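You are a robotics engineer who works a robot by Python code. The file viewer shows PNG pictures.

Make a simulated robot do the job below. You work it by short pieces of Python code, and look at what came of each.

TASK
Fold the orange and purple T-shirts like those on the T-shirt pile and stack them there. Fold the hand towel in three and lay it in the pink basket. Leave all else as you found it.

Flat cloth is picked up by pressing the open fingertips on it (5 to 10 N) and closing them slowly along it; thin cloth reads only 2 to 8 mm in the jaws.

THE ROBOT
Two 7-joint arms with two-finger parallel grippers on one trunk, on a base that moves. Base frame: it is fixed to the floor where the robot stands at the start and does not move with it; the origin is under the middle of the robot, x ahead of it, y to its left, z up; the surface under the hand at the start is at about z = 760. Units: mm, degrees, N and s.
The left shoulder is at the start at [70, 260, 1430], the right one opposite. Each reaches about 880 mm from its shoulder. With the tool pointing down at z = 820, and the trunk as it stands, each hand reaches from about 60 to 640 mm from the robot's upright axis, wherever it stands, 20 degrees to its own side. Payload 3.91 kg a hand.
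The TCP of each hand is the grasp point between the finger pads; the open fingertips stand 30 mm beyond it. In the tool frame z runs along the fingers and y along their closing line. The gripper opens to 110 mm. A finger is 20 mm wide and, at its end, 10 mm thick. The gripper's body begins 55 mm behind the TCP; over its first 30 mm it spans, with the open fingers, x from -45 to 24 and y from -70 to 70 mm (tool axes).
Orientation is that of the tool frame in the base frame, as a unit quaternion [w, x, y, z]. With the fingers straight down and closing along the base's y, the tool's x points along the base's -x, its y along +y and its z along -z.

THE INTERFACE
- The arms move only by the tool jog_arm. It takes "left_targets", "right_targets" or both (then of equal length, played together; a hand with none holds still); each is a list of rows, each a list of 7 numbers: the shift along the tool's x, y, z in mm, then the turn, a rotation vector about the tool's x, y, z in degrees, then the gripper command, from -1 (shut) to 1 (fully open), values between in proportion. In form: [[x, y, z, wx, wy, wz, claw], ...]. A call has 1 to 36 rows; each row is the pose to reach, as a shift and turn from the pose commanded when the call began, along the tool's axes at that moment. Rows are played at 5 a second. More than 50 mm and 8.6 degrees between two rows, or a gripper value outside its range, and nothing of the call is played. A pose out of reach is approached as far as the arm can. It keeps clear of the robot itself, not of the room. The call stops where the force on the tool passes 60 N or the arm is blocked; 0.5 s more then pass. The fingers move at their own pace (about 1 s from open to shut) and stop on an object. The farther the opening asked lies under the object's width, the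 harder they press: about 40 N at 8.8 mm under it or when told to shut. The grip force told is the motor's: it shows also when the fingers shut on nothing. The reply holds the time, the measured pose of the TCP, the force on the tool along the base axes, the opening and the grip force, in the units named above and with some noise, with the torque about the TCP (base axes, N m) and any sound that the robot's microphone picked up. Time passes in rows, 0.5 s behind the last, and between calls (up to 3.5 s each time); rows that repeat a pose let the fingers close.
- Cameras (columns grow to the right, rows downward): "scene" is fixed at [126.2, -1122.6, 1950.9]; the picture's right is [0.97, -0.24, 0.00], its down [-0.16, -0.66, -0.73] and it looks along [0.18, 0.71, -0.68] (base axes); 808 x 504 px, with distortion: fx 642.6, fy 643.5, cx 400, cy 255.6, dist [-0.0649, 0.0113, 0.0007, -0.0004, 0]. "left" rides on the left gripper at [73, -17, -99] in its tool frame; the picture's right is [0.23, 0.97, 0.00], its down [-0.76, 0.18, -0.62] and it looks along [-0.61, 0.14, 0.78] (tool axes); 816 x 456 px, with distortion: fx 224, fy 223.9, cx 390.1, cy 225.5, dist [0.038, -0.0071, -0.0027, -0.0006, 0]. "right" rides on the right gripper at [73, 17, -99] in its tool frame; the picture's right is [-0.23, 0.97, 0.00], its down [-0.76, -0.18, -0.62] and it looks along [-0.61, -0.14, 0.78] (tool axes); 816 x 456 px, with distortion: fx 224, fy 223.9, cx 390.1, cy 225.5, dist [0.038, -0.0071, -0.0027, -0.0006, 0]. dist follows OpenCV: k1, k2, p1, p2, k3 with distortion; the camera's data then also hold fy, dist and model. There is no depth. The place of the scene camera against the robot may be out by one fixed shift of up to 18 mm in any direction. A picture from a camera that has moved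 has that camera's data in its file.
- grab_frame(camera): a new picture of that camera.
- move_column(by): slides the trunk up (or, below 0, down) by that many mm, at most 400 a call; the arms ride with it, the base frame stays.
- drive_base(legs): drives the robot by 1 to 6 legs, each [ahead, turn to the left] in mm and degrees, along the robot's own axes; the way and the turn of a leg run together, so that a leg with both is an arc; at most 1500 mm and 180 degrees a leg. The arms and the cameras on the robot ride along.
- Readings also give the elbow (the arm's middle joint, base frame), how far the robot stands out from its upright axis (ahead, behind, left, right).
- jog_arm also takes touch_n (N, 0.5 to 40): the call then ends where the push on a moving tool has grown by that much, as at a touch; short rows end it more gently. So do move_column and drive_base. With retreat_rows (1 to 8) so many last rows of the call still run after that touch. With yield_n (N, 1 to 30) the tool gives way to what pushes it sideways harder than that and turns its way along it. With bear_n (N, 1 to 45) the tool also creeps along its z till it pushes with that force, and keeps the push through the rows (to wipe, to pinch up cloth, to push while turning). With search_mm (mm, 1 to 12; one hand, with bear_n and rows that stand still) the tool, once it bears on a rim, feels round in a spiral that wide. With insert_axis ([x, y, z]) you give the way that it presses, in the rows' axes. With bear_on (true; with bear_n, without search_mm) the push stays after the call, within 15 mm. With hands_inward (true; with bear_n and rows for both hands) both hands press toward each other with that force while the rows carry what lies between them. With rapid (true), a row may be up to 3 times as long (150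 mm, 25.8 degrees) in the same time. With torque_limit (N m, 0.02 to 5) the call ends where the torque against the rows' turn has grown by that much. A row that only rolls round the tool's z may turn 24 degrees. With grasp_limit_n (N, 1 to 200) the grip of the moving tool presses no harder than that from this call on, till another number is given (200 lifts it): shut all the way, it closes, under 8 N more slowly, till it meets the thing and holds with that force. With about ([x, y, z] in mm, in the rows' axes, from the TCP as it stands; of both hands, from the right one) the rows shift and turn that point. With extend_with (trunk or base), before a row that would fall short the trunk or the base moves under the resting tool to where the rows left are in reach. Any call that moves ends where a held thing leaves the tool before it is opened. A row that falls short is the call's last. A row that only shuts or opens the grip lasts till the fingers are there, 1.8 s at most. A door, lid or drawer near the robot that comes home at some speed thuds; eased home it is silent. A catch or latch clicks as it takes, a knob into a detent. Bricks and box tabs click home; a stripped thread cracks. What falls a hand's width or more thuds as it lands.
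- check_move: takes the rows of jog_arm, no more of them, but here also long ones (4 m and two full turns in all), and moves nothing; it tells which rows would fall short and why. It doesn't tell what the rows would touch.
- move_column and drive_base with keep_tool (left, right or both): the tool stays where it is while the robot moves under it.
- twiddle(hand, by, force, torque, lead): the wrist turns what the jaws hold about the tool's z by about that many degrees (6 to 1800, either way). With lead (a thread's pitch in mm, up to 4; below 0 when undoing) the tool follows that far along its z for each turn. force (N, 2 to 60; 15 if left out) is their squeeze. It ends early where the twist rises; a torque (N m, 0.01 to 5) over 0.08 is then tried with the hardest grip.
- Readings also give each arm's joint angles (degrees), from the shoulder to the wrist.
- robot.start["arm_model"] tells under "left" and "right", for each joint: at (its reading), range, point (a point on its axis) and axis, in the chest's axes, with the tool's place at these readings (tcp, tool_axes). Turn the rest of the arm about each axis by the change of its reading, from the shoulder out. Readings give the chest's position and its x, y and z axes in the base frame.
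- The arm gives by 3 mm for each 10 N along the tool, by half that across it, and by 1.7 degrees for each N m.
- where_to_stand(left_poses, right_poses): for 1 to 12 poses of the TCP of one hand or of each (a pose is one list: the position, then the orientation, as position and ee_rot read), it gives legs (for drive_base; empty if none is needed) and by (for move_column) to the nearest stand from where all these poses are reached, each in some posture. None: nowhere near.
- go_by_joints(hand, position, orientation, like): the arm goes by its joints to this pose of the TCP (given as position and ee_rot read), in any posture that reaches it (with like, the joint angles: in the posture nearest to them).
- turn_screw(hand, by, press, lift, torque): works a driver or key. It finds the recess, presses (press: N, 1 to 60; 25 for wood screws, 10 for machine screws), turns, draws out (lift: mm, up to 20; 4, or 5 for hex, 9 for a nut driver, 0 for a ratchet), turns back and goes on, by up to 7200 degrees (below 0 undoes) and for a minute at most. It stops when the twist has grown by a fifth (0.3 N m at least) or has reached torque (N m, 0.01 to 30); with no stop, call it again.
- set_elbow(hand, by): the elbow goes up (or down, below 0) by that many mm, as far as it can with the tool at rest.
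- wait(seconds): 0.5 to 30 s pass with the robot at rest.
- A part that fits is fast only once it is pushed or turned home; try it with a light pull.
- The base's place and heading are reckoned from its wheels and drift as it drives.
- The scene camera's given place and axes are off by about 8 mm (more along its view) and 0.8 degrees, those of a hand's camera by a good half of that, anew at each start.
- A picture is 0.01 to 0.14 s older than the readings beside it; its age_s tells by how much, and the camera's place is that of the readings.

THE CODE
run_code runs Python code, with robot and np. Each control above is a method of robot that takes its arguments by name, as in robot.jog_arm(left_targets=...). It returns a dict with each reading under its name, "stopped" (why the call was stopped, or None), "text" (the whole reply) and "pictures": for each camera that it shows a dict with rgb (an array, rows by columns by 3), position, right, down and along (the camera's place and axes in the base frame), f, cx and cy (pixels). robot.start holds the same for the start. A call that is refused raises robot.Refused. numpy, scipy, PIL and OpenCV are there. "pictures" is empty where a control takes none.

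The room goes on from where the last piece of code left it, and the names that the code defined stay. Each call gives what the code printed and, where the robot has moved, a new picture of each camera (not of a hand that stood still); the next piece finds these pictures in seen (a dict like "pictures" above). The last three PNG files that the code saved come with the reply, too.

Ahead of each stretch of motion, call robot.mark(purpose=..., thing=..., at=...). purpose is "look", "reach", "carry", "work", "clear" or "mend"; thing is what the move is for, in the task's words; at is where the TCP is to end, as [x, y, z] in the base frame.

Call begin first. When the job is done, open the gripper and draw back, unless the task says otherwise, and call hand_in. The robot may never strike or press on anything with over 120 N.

Request:
begin()

```text
The code runs in /workdir/runs/start0.
clock: 0.0
left_position: [583.2, 258.5, 1025.4]
left_ee_rot: [-0.001, 0.0, 1.0, 0.0]
left_wrist_force: [0.2, -0.1, -0.3]
left_torque: [-0.02, -0.02, 0.01]
left_grip_width: 110.1
left_finger_force: 0.2
left_joint angles: [76.7, 27.2, -93.3, 71.3, -77.3, -8.1, 133.6]
left_elbow: [410.0, 405.5, 1346.8]
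right_position: [478.9, -175.0, 936.1]
right_ee_rot: [0.001, -0.001, 1.0, 0.0]
right_wrist_force: [0.3, 0.0, 0.4]
right_torque: [-0.01, -0.02, 0.0]
right_grip_width: 110.2
right_finger_force: 0.0
right_joint angles: [12.5, -2.3, -12.1, 93.9, 1.3, -106.6, 11.1]
right_elbow: [180.2, -237.8, 1069.5]
trunk travel left (down, up): [-940.0, 0.0]
robot x, y, heading: [-0.4, 0.5, -0.1]
stands out: [650.0, 284.0, 478.0, 323.0]
chest position: [0.3, -0.3, 1429.0]
chest axes: [[1.0, 0.0, -0.0002], [0.0, 1.0, -0.0001], [0.0002, 0.0001, 1.0]]
at 0 s; pictures: scene, right, left
```

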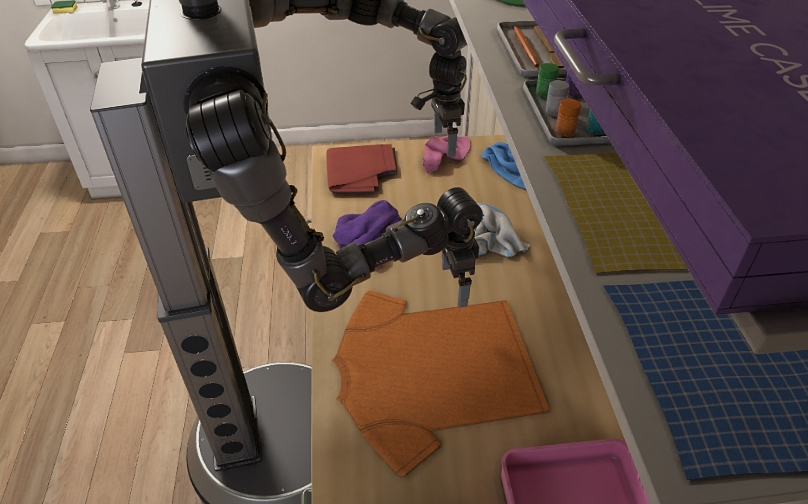

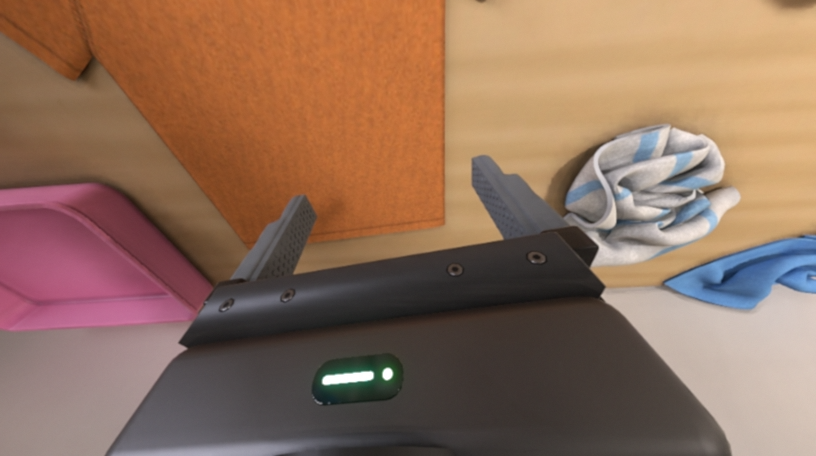

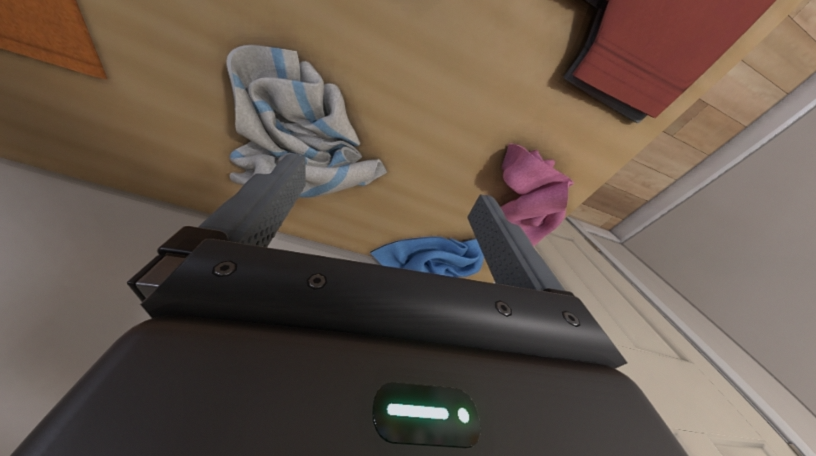

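```python
import numpy as np, cv2, json
from PIL import Image
from scipy.spatial.transform import Rotation as R
S=robot.start
print(S.keys())
P=S['pictures']
for k,p in P.items():
    print(k,{a:b for a,b in p.items() if a!='rgb'})
print(S['arm_model'])
def crop(p,x0,y0,x1,y1,s,name):
    im=Image.fromarray(p['rgb'][y0:y1,x0:x1]).resize(((x1-x0)*s,(y1-y0)*s),Image.LANCZOS); im.save(name)
crop(P['scene'],290,120,560,290,5,'a.png')
crop(P['scene'],290,270,660,504,4,'b.png')
crop(P['left'],500,0,816,260,4,'c.png')
```

```text
dict_keys(['stopped', 'text', 'clock', 'left_position', 'left_ee_rot', 'left_wrist_force', 'left_torque', 'left_grip_width', 'left_finger_force', 'left_joint angles', 'left_elbow', 'right_position', 'right_ee_rot', 'right_wrist_force', 'right_torque', 'right_grip_width', 'right_finger_force', 'right_joint angles', 'right_elbow', 'trunk travel left (down, up)', 'robot x, y, heading', 'stands out', 'chest position', 'chest axes', 'pictures', 'arm_model'])
scene {'position': array([  126.2, -1122.6,  1950.9]), 'right': array([ 0.9705, -0.2409,  0.    ]), 'down': array([-0.1637, -0.6593, -0.7338]), 'along': array([ 0.1768,  0.7122, -0.6793]), 'f': 642.6, 'cx': 400.0, 'cy': 255.6, 'fy': 643.5, 'dist': array([-0.0649,  0.0113,  0.0007, -0.0004,  0.    ]), 'model': 'radial', 'age_s': 0.078}
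right {'position': array([ 406.3, -158.6, 1034.5]), 'right': array([ 2.283e-01,  9.736e-01, -1.000e-04]), 'down': array([ 0.7605, -0.1782,  0.6243]), 'along': array([ 0.6078, -0.1427, -0.7812]), 'f': 224.0, 'cx': 390.1, 'cy': 225.5, 'fy': 223.9, 'dist': array([ 0.038 , -0.0071, -0.0027, -0.0006,  0.    ]), 'model': 'radial', 'age_s': 0.087}
left {'position': array([ 509.9,  240.7, 1123.4]), 'right': array([-0.2277,  0.9737,  0.0014]), 'down': array([0.7624, 0.1774, 0.6224]), 'along': array([ 0.6058,  0.1428, -0.7827]), 'f': 224.0, 'cx': 390.1, 'cy': 225.5, 'fy': 223.9, 'dist': array([ 0.038 , -0.0071, -0.0027, -0.0006,  0.    ]), 'model': 'radial', 'age_s': 0.106}
{'left': {'at': [76.69, 27.18, -93.35, 71.3, -77.25, -8.12, 133.57], 'range': [[-66.0, 170.0], [-23.0, 147.0], [-147.0, 147.0], [2.0, 144.0], [-84.0, 84.0], [-115.0, 115.0], [-172.0, 172.0]], 'point': [[69.7, 187.7, 0.1], [69.7, 260.0, 0.1], [168.0, 311.9, -23.1], [410.7, 405.4, -82.3], [590.8, 266.4, -137.5], [583.2, 258.4, -214.3], [583.2, 258.4, -269.3]], 'axis': [[0.0, -1.0, -0.0001], [0.23, -0.0001, 0.9732], [-0.8657, -0.4568, 0.2046], [-0.2556, 0.052, -0.9654], [-0.6821, -0.7174, 0.1419], [-0.7246, 0.6891, 0.0004], [0.0008, 0.0002, 1.0]], 'slides': [False, False, False, False, False, False, False], 'tcp': [583.1, 258.4, -404.3], 'tool_axes': [[-1.0, -0.0001, 0.0008], [-0.0001, 1.0, -0.0002], [-0.0008, -0.0002, -1.0]]}, 'right': {'at': [12.46, -2.34, -12.13, 93.94, 1.26, -106.62, 11.14], 'range': [[-66.0, 170.0], [-23.0, 147.0], [-147.0, 147.0], [2.0, 144.0], [-84.0, 84.0], [-115.0, 115.0], [-172.0, 172.0]], 'point': [[69.7, -187.9, 0.1], [69.7, -260.3, 0.1], [94.2, -255.6, -110.7], [180.9, -238.2, -362.3], [406.8, -188.6, -325.6], [479.7, -174.2, -303.4], [479.7, -174.2, -358.4]], 'axis': [[0.0, -1.0, -0.0001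], [-0.9764, 0.0, -0.2159], [0.2157, 0.041, -0.9756], [0.2138, -0.9769, 0.0063], [0.2807, 0.0553, -0.9582], [0.1932, -0.9812, 0.0], [0.0001, 0.0001, -1.0]], 'slides': [False, False, False, False, False, False, False], 'tcp': [479.7, -174.2, -493.4], 'tool_axes': [[-1.0, 0.0001, -0.0001], [0.0001, 1.0, 0.0001], [0.0001, 0.0001, -1.0]]}}
at 0 s; pictures: a.png, b.png, c.png
```

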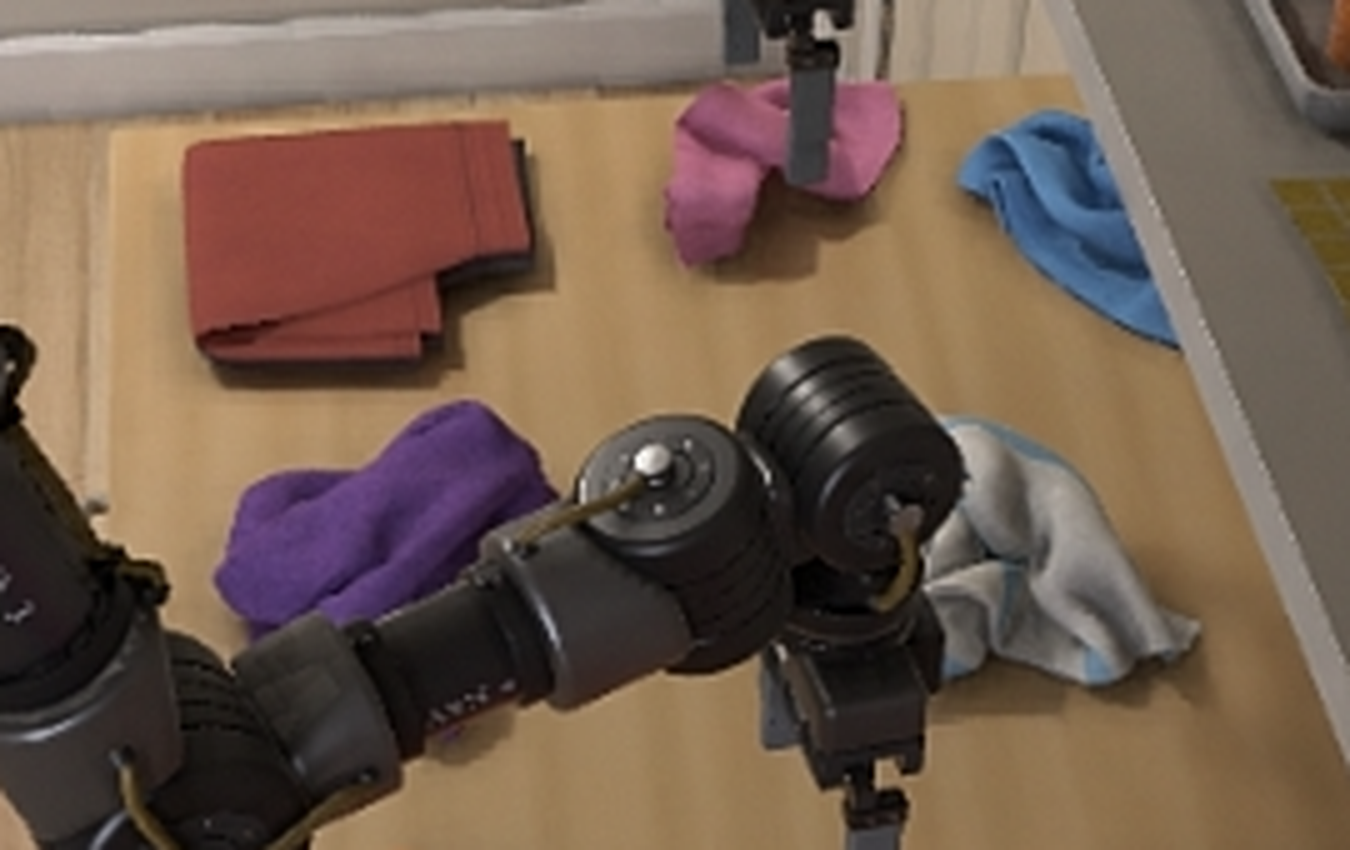

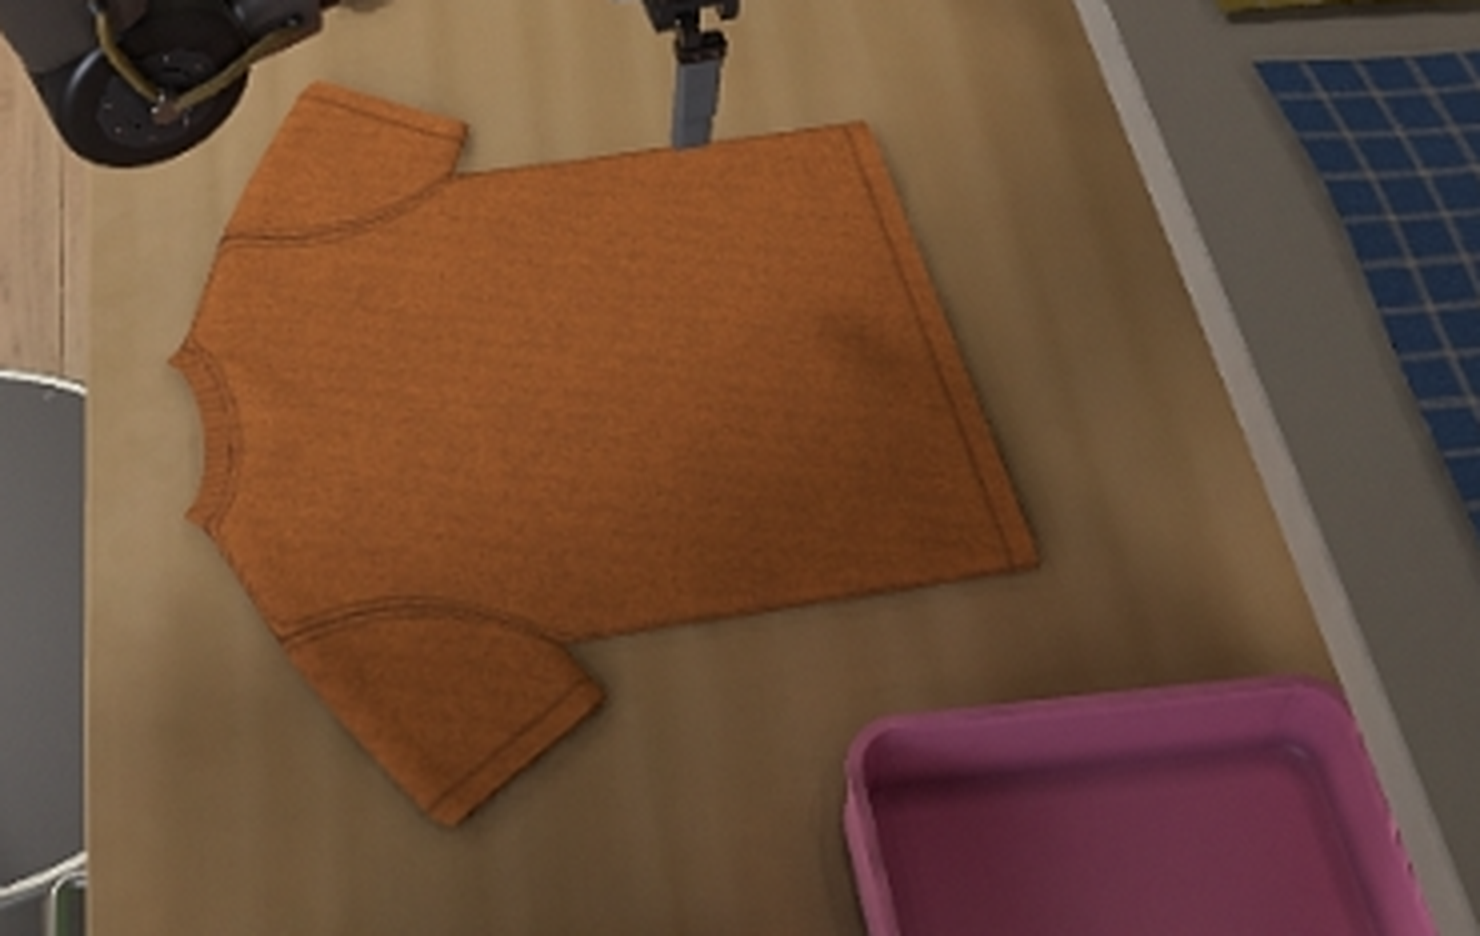

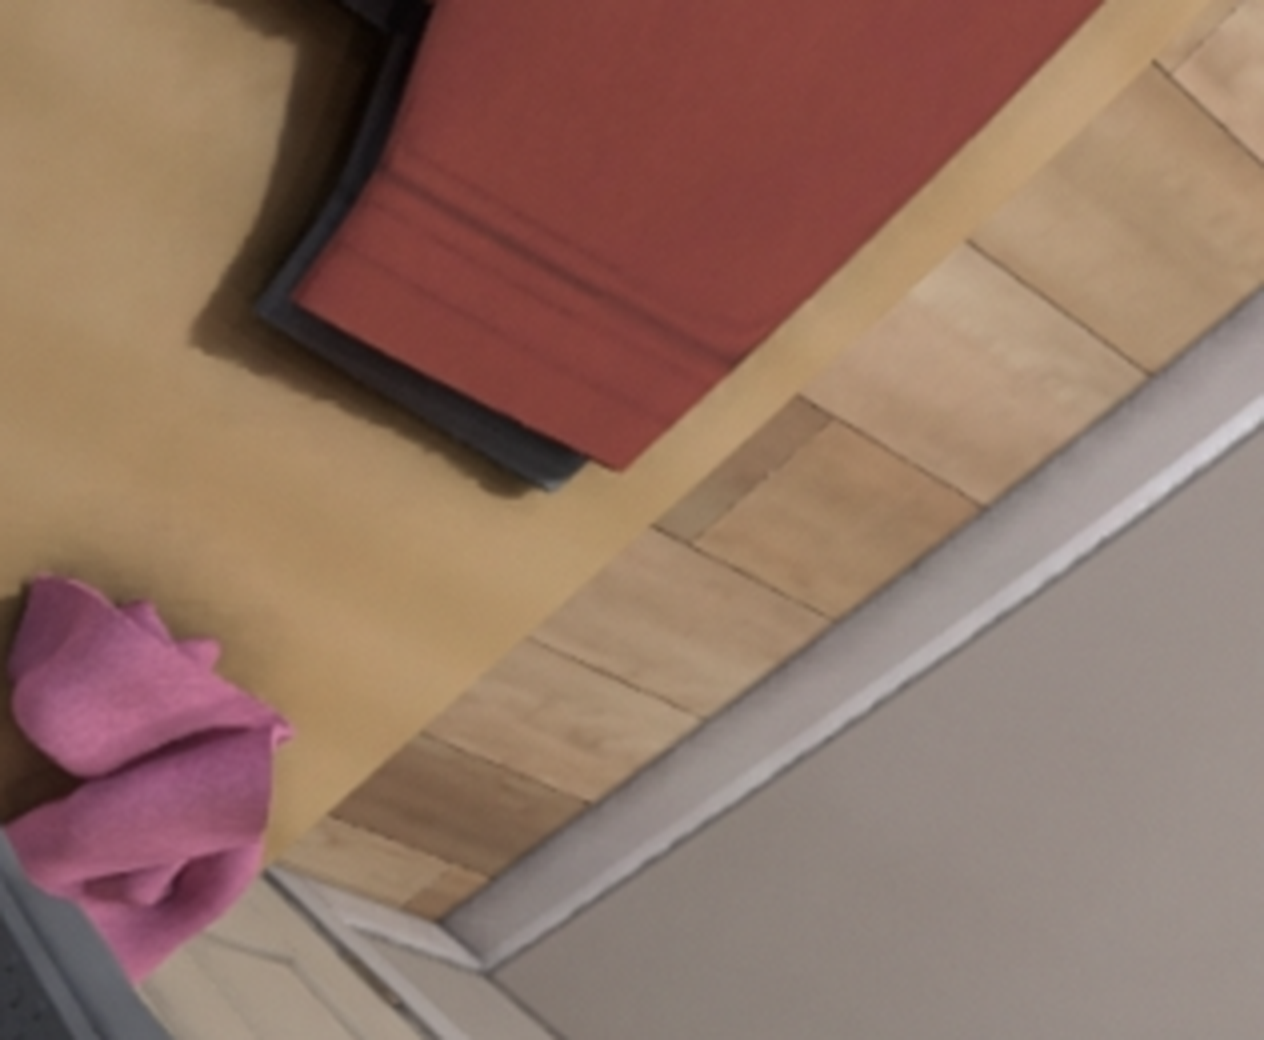

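```python
def K(p): return np.array([[p['f'],0,p['cx']],[0,p.get('fy',p['f']),p['cy']],[0,0,1.]])
def RM(p): return np.array([p['right'],p['down'],p['along']])
def ray(p,u,v):
    n=cv2.undistortPointsIter(np.array([[[u,v]]],float),K(p),np.array(p['dist'],float),None,None,(3,50,1e-9))[0,0]
    d=RM(p).T@np.array([n[0],n[1],1]); return d/np.linalg.norm(d)
def px(p,u,v,z=760):
    d=ray(p,u,v); o=np.array(p['position']); return o+d*(z-o[2])/d[2]
def proj(p,X):
    X=np.atleast_2d(np.array(X,float)); c=(X-np.array(p['position']))@RM(p).T
    x=c[:,0]/c[:,2]; y=c[:,1]/c[:,2]; k1,k2,p1,p2,k3=p['dist']; r2=x*x+y*y
    f=1+k1*r2+k2*r2**2+k3*r2**3
    xd=x*f+2*p1*x*y+p2*(r2+2*x*x); yd=y*f+p1*(r2+2*y*y)+2*p2*x*y
    u=p['f']*xd+p['cx']; v=p.get('fy',p['f'])*yd+p['cy']
    bad=(c[:,2]<=1)|(r2>5.5)
    u[bad]=-1e4; v[bad]=-1e4
    return np.stack([u,v],1)
def top(p,name,xr=(100,900),yr=(-900,800),z=760,s=1.0,grid=100,pts=None):
    # image: up = +x, left = +y
    W=int((yr[1]-yr[0])*s); H=int((xr[1]-xr[0])*s)
    ys=yr[1]-np.arange(W)/s; xs=xr[1]-np.arange(H)/s
    Y,X=np.meshgrid(ys,xs)
    uv=proj(p,np.stack([X.ravel(),Y.ravel(),np.full(X.size,z)],1)).astype(np.float32)
    im=cv2.remap(p['rgb'],uv[:,0].reshape(H,W),uv[:,1].reshape(H,W),cv2.INTER_CUBIC).copy()
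    if grid:
        ov=im.copy()
        for x in range(int(np.ceil(xr[0]/grid))*grid,xr[1]+1,grid):
            r=int((xr[1]-x)*s); cv2.line(ov,(0,r),(W,r),(255,255,255),1)
        for y in range(int(np.ceil(yr[0]/grid))*grid,yr[1]+1,grid):
            c=int((yr[1]-y)*s); cv2.line(ov,(c,0),(c,H),(255,255,255),1)
        im=cv2.addWeighted(ov,0.3,im,0.7,0)
        for x in range(int(np.ceil(xr[0]/grid))*grid,xr[1]+1,grid):
            r=int((xr[1]-x)*s); cv2.putText(im,str(x),(2,r-2),0,0.45,(255,255,0),1,cv2.LINE_AA)
        for y in range(int(np.ceil(yr[0]/grid))*grid,yr[1]+1,grid):
            c=int((yr[1]-y)*s); cv2.putText(im,str(y),(c+2,12),0,0.45,(0,255,255),1,cv2.LINE_AA)
    if pts is not None:
        for q in pts: cv2.circle(im,(int((yr[1]-q[1])*s),int((xr[1]-q[0])*s)),4,(0,255,0),1)
    if name: Image.fromarray(im).save(name)
    return im
top(P['scene'],'a.png',xr=(0,1000),yr=(-900,900),s=0.9)
top(P['left'],'b.png',xr=(100,1000),yr=(-400,900),s=1)
top(P['right'],'c.png',xr=(100,1000),yr=(-900,500),s=1);
```

```text
at 0 s; pictures: a.png, b.png, c.png
```

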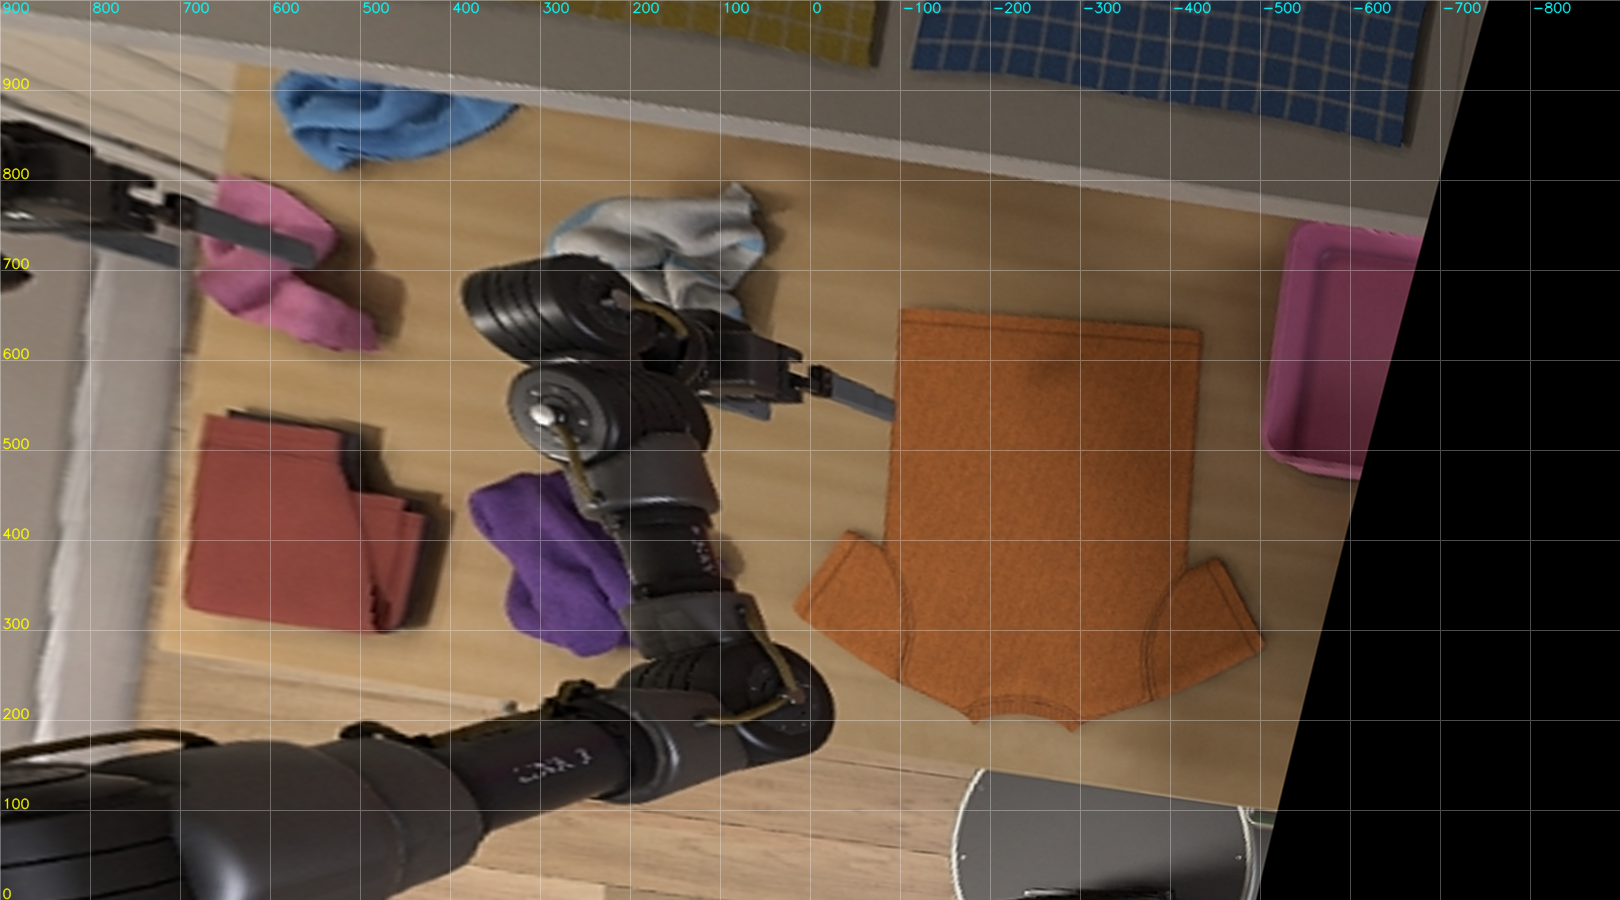

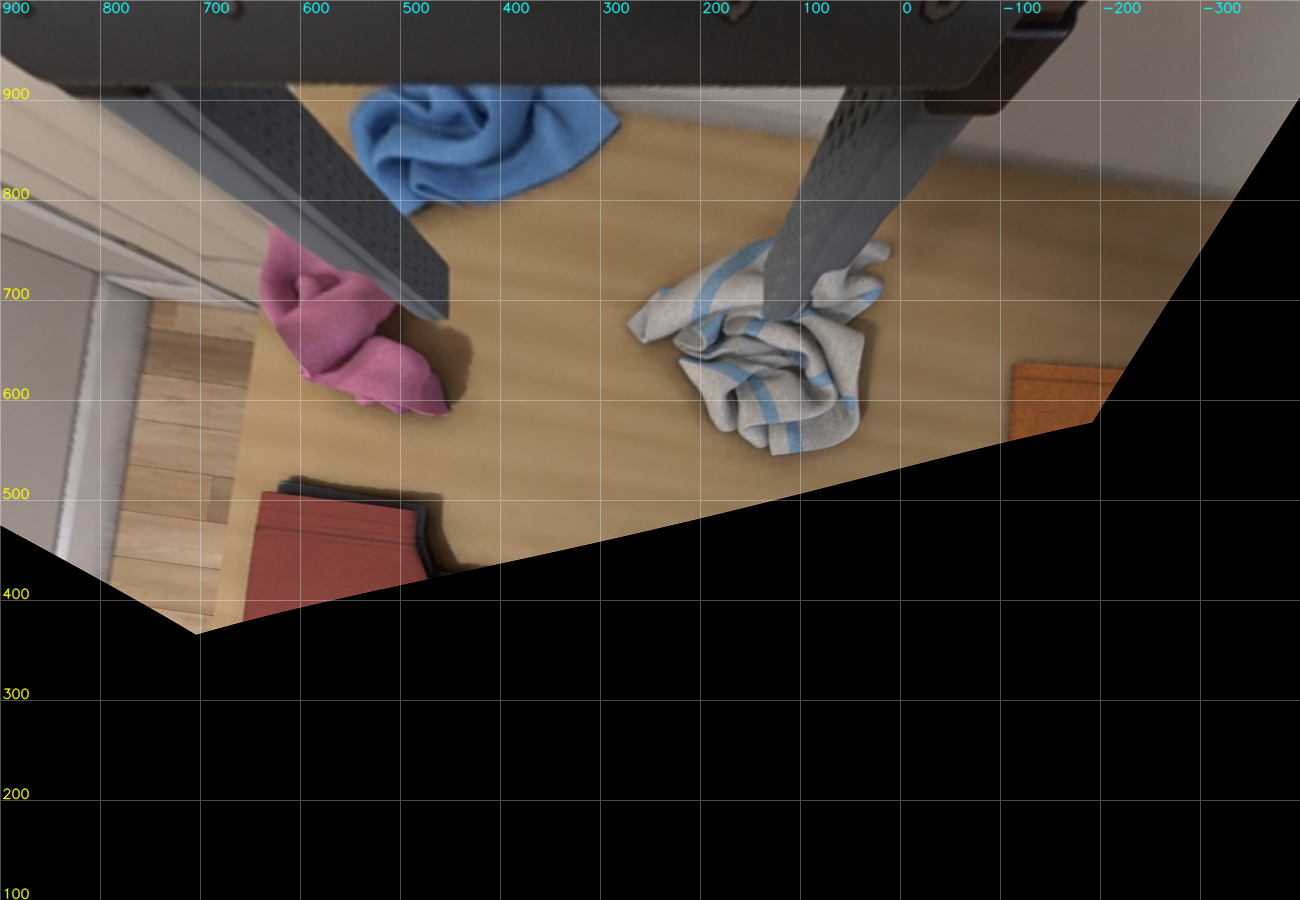

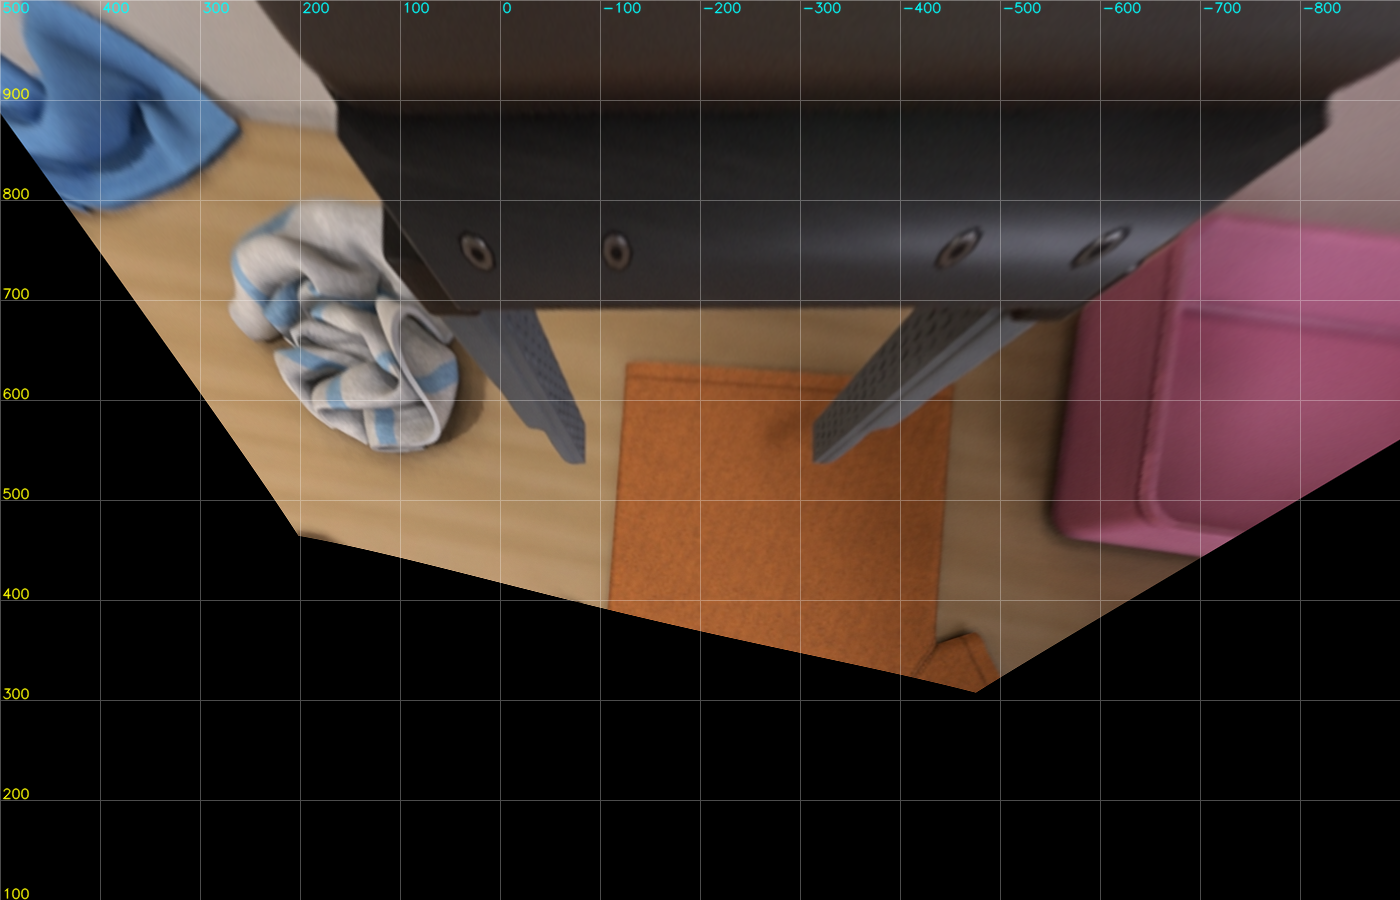

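```python
crop(P['scene'],0,0,808,504,2,'a.png')
crop(P['scene'],315,135,415,205,12,'b.png')
crop(P['right'],0,0,330,340,4,'c.png')
print(S['text'])
print([m for m in dir(robot) if not m.startswith('_')])
```

```text
clock: 0.0
left_position: [583.2, 258.5, 1025.4]
left_ee_rot: [-0.001, 0.0, 1.0, 0.0]
left_wrist_force: [0.2, -0.1, -0.3]
left_torque: [-0.02, -0.02, 0.01]
left_grip_width: 110.1
left_finger_force: 0.2
left_joint angles: [76.7, 27.2, -93.3, 71.3, -77.3, -8.1, 133.6]
left_elbow: [410.0, 405.5, 1346.8]
right_position: [478.9, -175.0, 936.1]
right_ee_rot: [0.001, -0.001, 1.0, 0.0]
right_wrist_force: [0.3, 0.0, 0.4]
right_torque: [-0.01, -0.02, 0.0]
right_grip_width: 110.2
right_finger_force: 0.0
right_joint angles: [12.5, -2.3, -12.1, 93.9, 1.3, -106.6, 11.1]
right_elbow: [180.2, -237.8, 1069.5]
trunk travel left (down, up): [-940.0, 0.0]
robot x, y, heading: [-0.4, 0.5, -0.1]
stands out: [650.0, 284.0, 478.0, 323.0]
chest position: [0.3, -0.3, 1429.0]
chest axes: [[1.0, 0.0, -0.0002], [0.0, 1.0, -0.0001], [0.0002, 0.0001, 1.0]]
['Refused', 'start']
at 0 s; pictures: a.png, b.png, c.png
```

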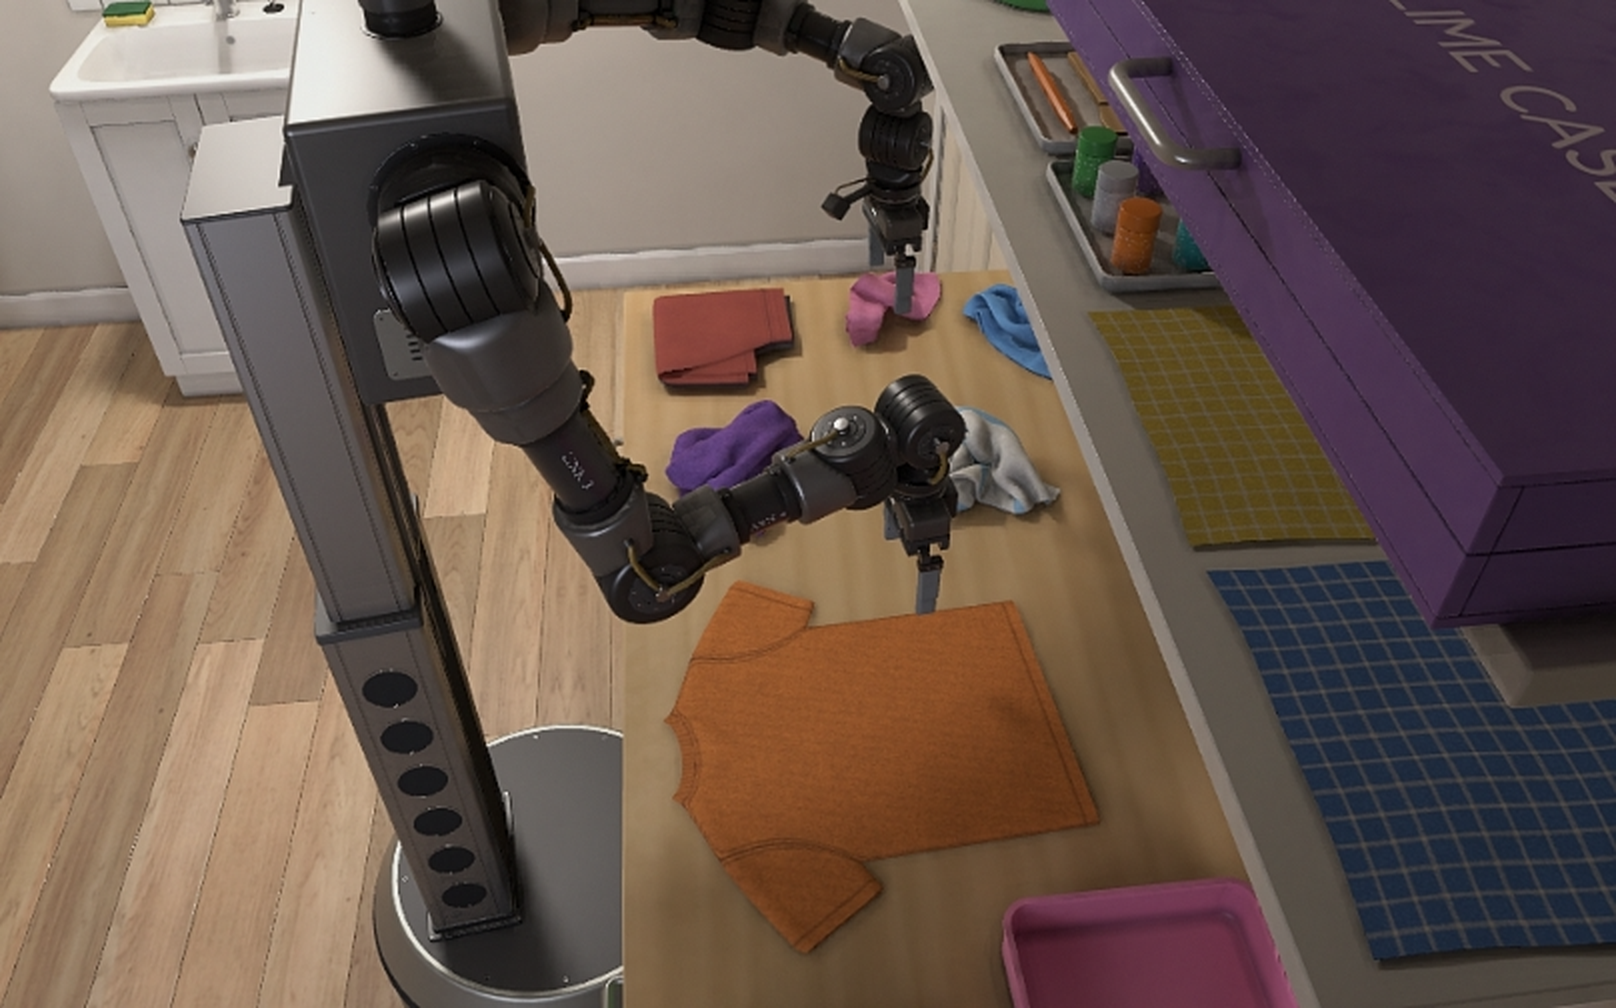

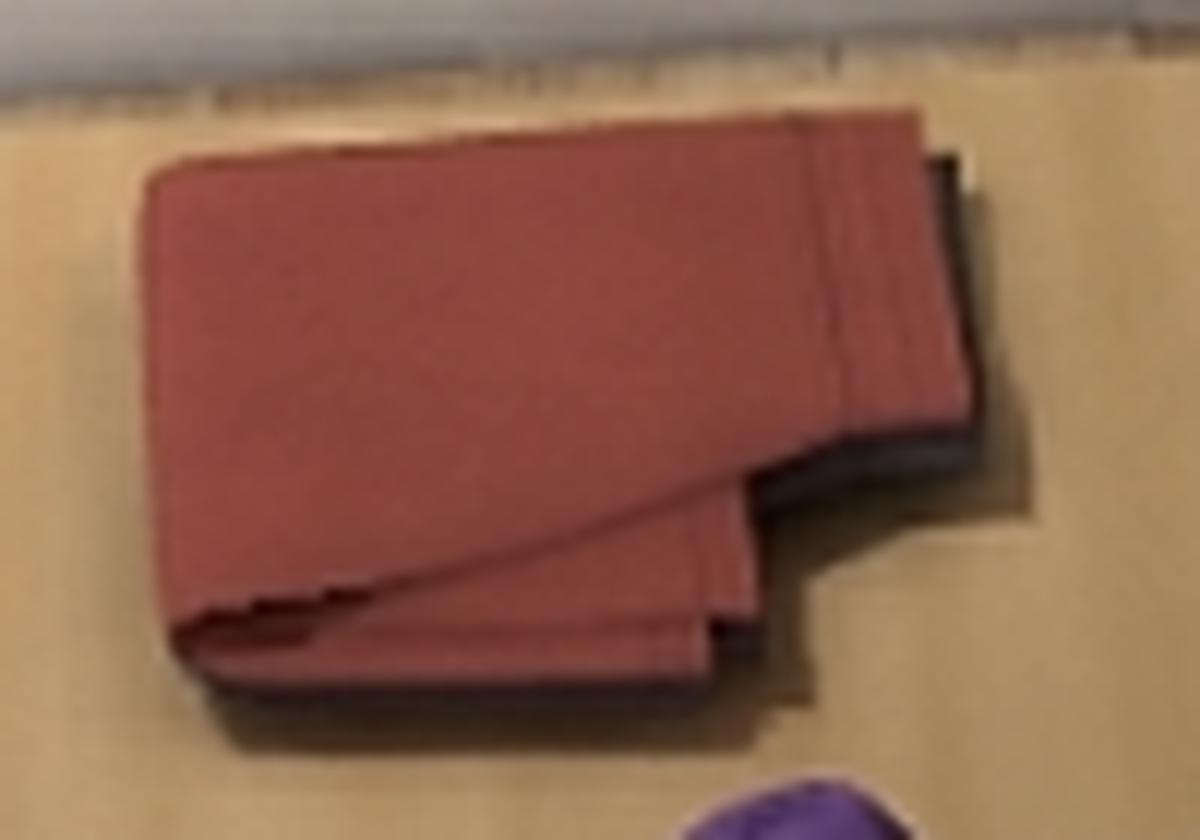

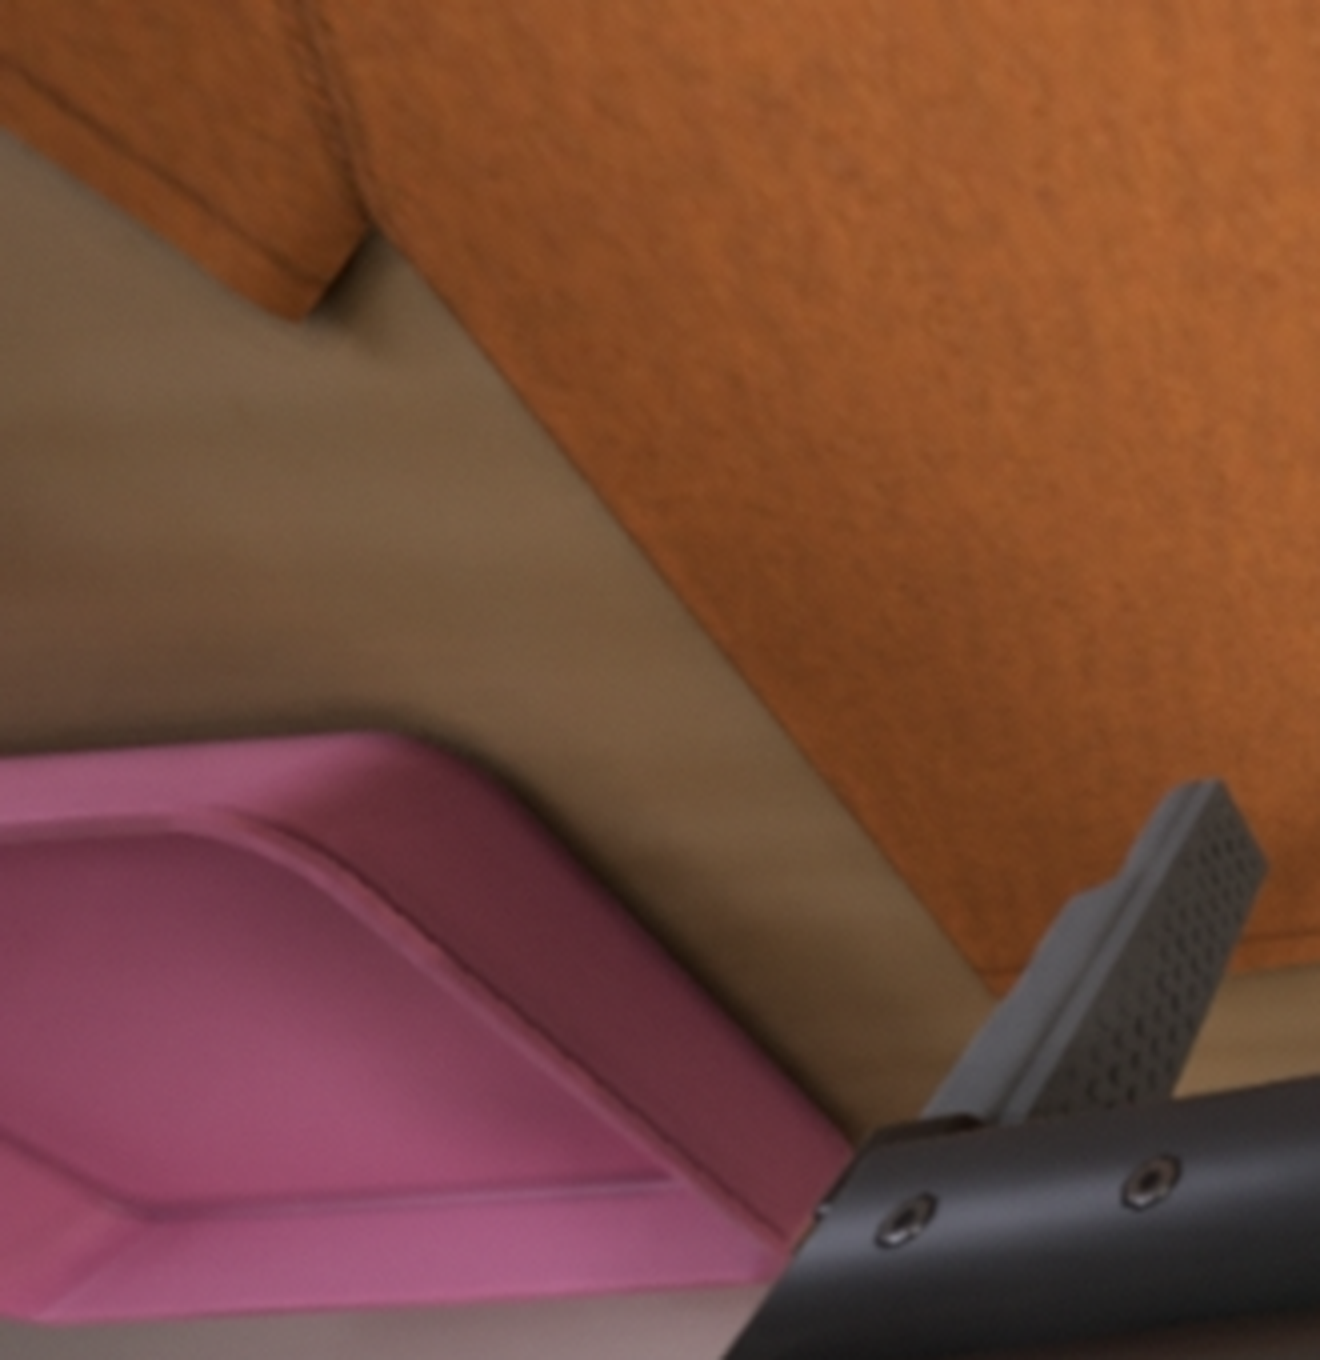

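```python
from scipy.spatial.transform import Slerp
R0=R.from_matrix(np.diag([-1.,1,-1]))
def q2R(q): return R.from_quat([q[1],q[2],q[3],q[0]])
def R2q(r): q=r.as_quat(); return [float(q[3]),float(q[0]),float(q[1]),float(q[2])]
def ori(yaw=0,tilt=0,tdir=0):
    # fingers down, closing line = base y turned by yaw; then fingertips leaned by tilt toward base direction tdir
    a=np.radians(tdir); ax=np.array([np.sin(a),-np.cos(a),0])
    return R.from_rotvec(ax*np.radians(tilt))*R.from_euler('z',yaw,degrees=True)*R0
last=dict(S)
cmd={}
def sync(r,hands=('left','right')):
    for h in hands:
        g=cmd[h][2] if h in cmd else 1.0
        cmd[h]=(np.array(r[h+'_position'],float),q2R(r[h+'_ee_rot']),g)
cmd['left']=(np.array([583.2,258.4,1025.2]),ori(),1.0); cmd['right']=(np.array([479.3,-174.7,936.]),ori(),1.0)
def G(w): return float(np.clip(w/55.-1,-1,1))
def torows(h,poses):
    p0,r0,_=cmd[h]
    return [[*map(float,r0.inv().apply(np.array(p,float)-p0)),*map(float,(r0.inv()*r).as_rotvec(degrees=True)),float(g)] for p,r,g in poses]
def dense(h,wps,smooth=True,start=None):
    W=[start or cmd[h]]
    for w in wps:
        p,r,g=(list(w)+[None,None])[:3]
        W.append((W[-1][0] if p is None else np.array(p,float), W[-1][1] if r is None else r, W[-1][2] if g is None else g))
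    return W
def plan(paths,step=42,astep=7.5,n=None,ease=True,blend=0.25):
    # paths: {hand:[waypoints]} (same count); returns {hand:[poses]}
    Ws={h:dense(h,w) for h,w in paths.items()}
    m=len(next(iter(Ws.values())))
    d=np.zeros(m-1)
    for W in Ws.values():
        for i in range(m-1):
            d[i]=max(d[i],np.linalg.norm(W[i+1][0]-W[i][0])/step,np.degrees((W[i][1].inv()*W[i+1][1]).magnitude())/astep,abs(W[i+1][2]-W[i][2])/0.6,1e-3)
    T=np.r_[0,np.cumsum(d)]
    N=n or int(np.ceil(T[-1]+(1.0 if ease and T[-1]>1.5 else 0)))
    if ease and N>=3:
        w=np.ones(N); w[0]=w[-1]=0.55; ts=np.cumsum(w)/w.sum()*T[-1]
    else: ts=np.linspace(0,T[-1],N+1)[1:]
    ts=np.clip(ts,0,T[-1])
    out={}
    for h,W in Ws.items():
        Pp=np.array([w[0] for w in W]); sl=Slerp(T,R.concatenate([w[1] for w in W])); gs=[w[2] for w in W]
        f=lambda t: np.array([np.interp(t,T,Pp[:,k]) for k in range(3)])
        L=[]
        for t in ts:
            b=min(blend*3,t,T[-1]-t)
            p=np.mean([f(t+x*b) for x in (-1,-.5,0,.5,1)],0)
            L.append((p,sl(t),float(np.interp(t,T,gs))))
        out[h]=L
    return out
def brief(r):
    s='t=%.1f stopped=%s'%(r['clock'],r['stopped'])
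    for h in ('left','right'):
        s+='\n %s p=%s F=%s w=%.1f f=%.1f j=%s el=%s'%(h,r[h+'_position'],r[h+'_wrist_force'],r[h+'_grip_width'],r[h+'_finger_force'],np.round(r[h+'_joint angles']).astype(int).tolist(),np.round(r[h+'_elbow']).astype(int).tolist())
    s+='\n base=%s chest z=%.0f'%(r['robot x, y, heading'],r['chest position'][2])
    extra=[l for l in r['text'].split('\n') if not any(l.startswith(k) for k in ('clock','left_','right_','trunk travel','robot x','stands out','chest'))]
    if extra: s+='\n '+' | '.join(extra)
    print(s)
def play(pl,quiet=False,**kw):
    global last
    n=len(next(iter(pl.values())))
    for i in range(0,n,36):
        sub={h:L[i:i+36] for h,L in pl.items()}
        r=robot.jog_arm(**{h+'_targets':torows(h,L) for h,L in sub.items()},**kw)
        last=r
        for h,L in sub.items():
            pm=np.array(r[h+'_position']); 
            if r['stopped'] or kw.get('bear_n') or kw.get('yield_n') or np.linalg.norm(pm-L[-1][0])>5:
                rm=q2R(r[h+'_ee_rot'])
                if np.degrees((rm.inv()*L[-1][1]).magnitude())<1.0: rm=L[-1][1]
                cmd[h]=(pm,rm,L[-1][2])
            else: cmd[h]=L[-1]
        if r['stopped']: break
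    if not quiet or r['stopped']: brief(r)
    return r
def chk(pl):
    n=len(next(iter(pl.values())))
    idx=np.unique(np.linspace(0,n-1,min(n,36)).round().astype(int))
    r=robot.check_move(**{h+'_targets':torows(h,[L[i] for i in idx]) for h,L in pl.items()})
    print(r['text']); return r
def go(left=None,right=None,step=42,astep=7.5,n=None,check=False,quiet=False,**kw):
    pl=plan({h:w for h,w in (('left',left),('right',right)) if w is not None},step,astep,n)
    return chk(pl) if check else play(pl,quiet,**kw)
go(right=[([270,-450,1060],ori(-5))],check=True);
```

```text
right hand would fall short: row 2, 3, 4, 5, 6, 7, 8, 9, 10 (row 2: the arm would meet the robot's body; short by 29.0 mm and 0.0 degrees; another posture of the arm reaches the last pose; with extend_with the robot looks for a place from which the rows are in reach)
at 0 s; pictures: scene
```

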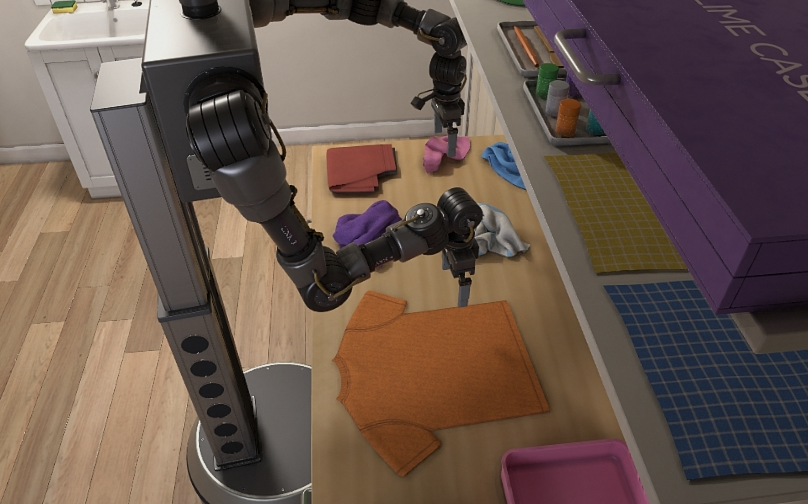

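```python
from scipy.optimize import least_squares
AM=S['arm_model']
def fk(h,q,full=False):
    m=AM[h]; Rr=np.eye(3); t=np.zeros(3); pts=[]
    for i in range(7):
        a=np.array(m['axis'][i]); a=a/np.linalg.norm(a); p=np.array(m['point'][i])
        pts.append(Rr@p+t)
        Ri=R.from_rotvec(a*np.radians(q[i]-m['at'][i])).as_matrix()
        t=Rr@(p-Ri@p)+t; Rr=Rr@Ri
    p=Rr@np.array(m['tcp'])+t; Rt=Rr@np.array(m['tool_axes']).T
    return (p,Rt,np.array(pts)) if full else (p,Rt)
def chestT(r=None):
    r=r or last
    return np.array(r['chest position']),np.array(r['chest axes']).T
def ik(h,p,r,q0,ch=None,fix=None):
    c,A=ch or chestT()
    pc=A.T@(np.array(p,float)-c); Rc=A.T@r.as_matrix()
    rg=np.array(AM[h]['range'])
    def f(q):
        a,b=fk(h,q)
        e=np.r_[a-pc,R.from_matrix(Rc.T@b).as_rotvec()*300,(q-q0)*0.002]
        if fix is not None: e=np.r_[e,(q[fix[0]]-fix[1])*1]
        return e
    s=least_squares(f,np.clip(q0,rg[:,0]+.01,rg[:,1]-.01),bounds=(rg[:,0],rg[:,1]))
    return s.x,np.linalg.norm(s.fun[:6])
for h in ('left','right'):
    print(h,fk(h,np.zeros(7),True))
def family(h,p,r,ch=None):
    c,A=ch or chestT()
    out=[]
    for j3 in range(-120,61,15):
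        q0=np.array([30,30,j3,80,-20,-60,0.]) if h=='right' else np.array([30,30,j3,80,-20,-60,0.])
        q,e=ik(h,p,r,q0,ch,fix=(2,j3))
        if e<1.5: print(np.round(q).astype(int), np.round(A@fk(h,q,True)[2][3]+c))
family('right',[270,-450,1060],ori(-5))
print(); family('right',[479,-175,936],ori(0))
print(); family('left',[583,258,1025],ori(0))
```

```text
left (array([  69.93660711,  260.18188742, -878.01915233]), array([[-1.00000029e+00,  8.70320093e-05,  2.60693588e-04],
       [ 8.68781472e-05,  1.00000002e+00,  2.35114870e-05],
       [-2.60711541e-04,  2.34541690e-05, -1.00000031e+00]]), array([[ 6.97000000e+01,  1.87700000e+02,  1.00000000e-01],
       [ 6.96929642e+01,  2.59999999e+02,  1.05565512e-01],
       [ 6.97444016e+01,  2.60041911e+02, -1.13449424e+02],
       [ 1.00783545e+02,  2.60091357e+02, -3.78377243e+02],
       [ 6.98750445e+01,  2.60084484e+02, -6.10430500e+02],
       [ 6.99173622e+01,  2.60126117e+02, -6.88019137e+02],
       [ 6.98934084e+01,  2.60151715e+02, -7.43019126e+02]]))
right (array([  69.88591186, -260.14650374, -878.01968878]), array([[-9.99999983e-01,  1.02004423e-04,  2.06572357e-04],
       [ 1.02034537e-04,  9.99999986e-01,  1.94187774e-04],
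       [-2.06562546e-04,  1.94198849e-04, -9.99999970e-01]]), array([[ 6.97000000e+01, -1.87900000e+02,  1.00000000e-01],
       [ 6.97015621e+01, -2.60300000e+02,  9.98294754e-02],
       [ 6.97185397e+01, -2.60236819e+02, -1.13473828e+02],
       [ 1.00789892e+02, -2.60166167e+02, -3.78345072e+02],
       [ 6.98411213e+01, -2.60219513e+02, -6.10465797e+02],
       [ 6.98666222e+01, -2.60165566e+02, -6.88019691e+02],
       [ 6.98715246e+01, -2.60159219e+02, -7.43019690e+02]]))
[  91   82 -120  135  -68  -20  144] [ 150. -631. 1414.]
[  77   83 -105  135  -71  -20  144] [ 145. -632. 1404.]
[ 25  80 -45 135 -83 -20 145] [ 126. -630. 1362.]

[  23    9  -45   87   70 -114  -28] [ 240. -296. 1092.]
[  17    5  -30   92   41 -109  -11] [ 204. -275. 1074.]
[  13   -1  -15   94    8 -107    7] [ 182. -245. 1067.]
[  12   -8    0   93  -26 -107   26] [ 181. -210. 1069.]
[  16  -14   15   90  -57 -111   44] [ 199. -175. 1082.]

[  89   24 -120   77  -60    5  144] [ 425.  392. 1405.]
[  82   27 -105   74  -70   -2  138] [ 417.  403. 1372.]
[  32    5  -15   82   30 -115  -17] [ 295.  287. 1124.]
[  30    0    0   84    0 -114    0] [ 287.  259. 1118.]
[  32   -6   14   82  -30 -115   18] [ 295.  230. 1124.]
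at 0 s; pictures: none, as the robot has not moved
```

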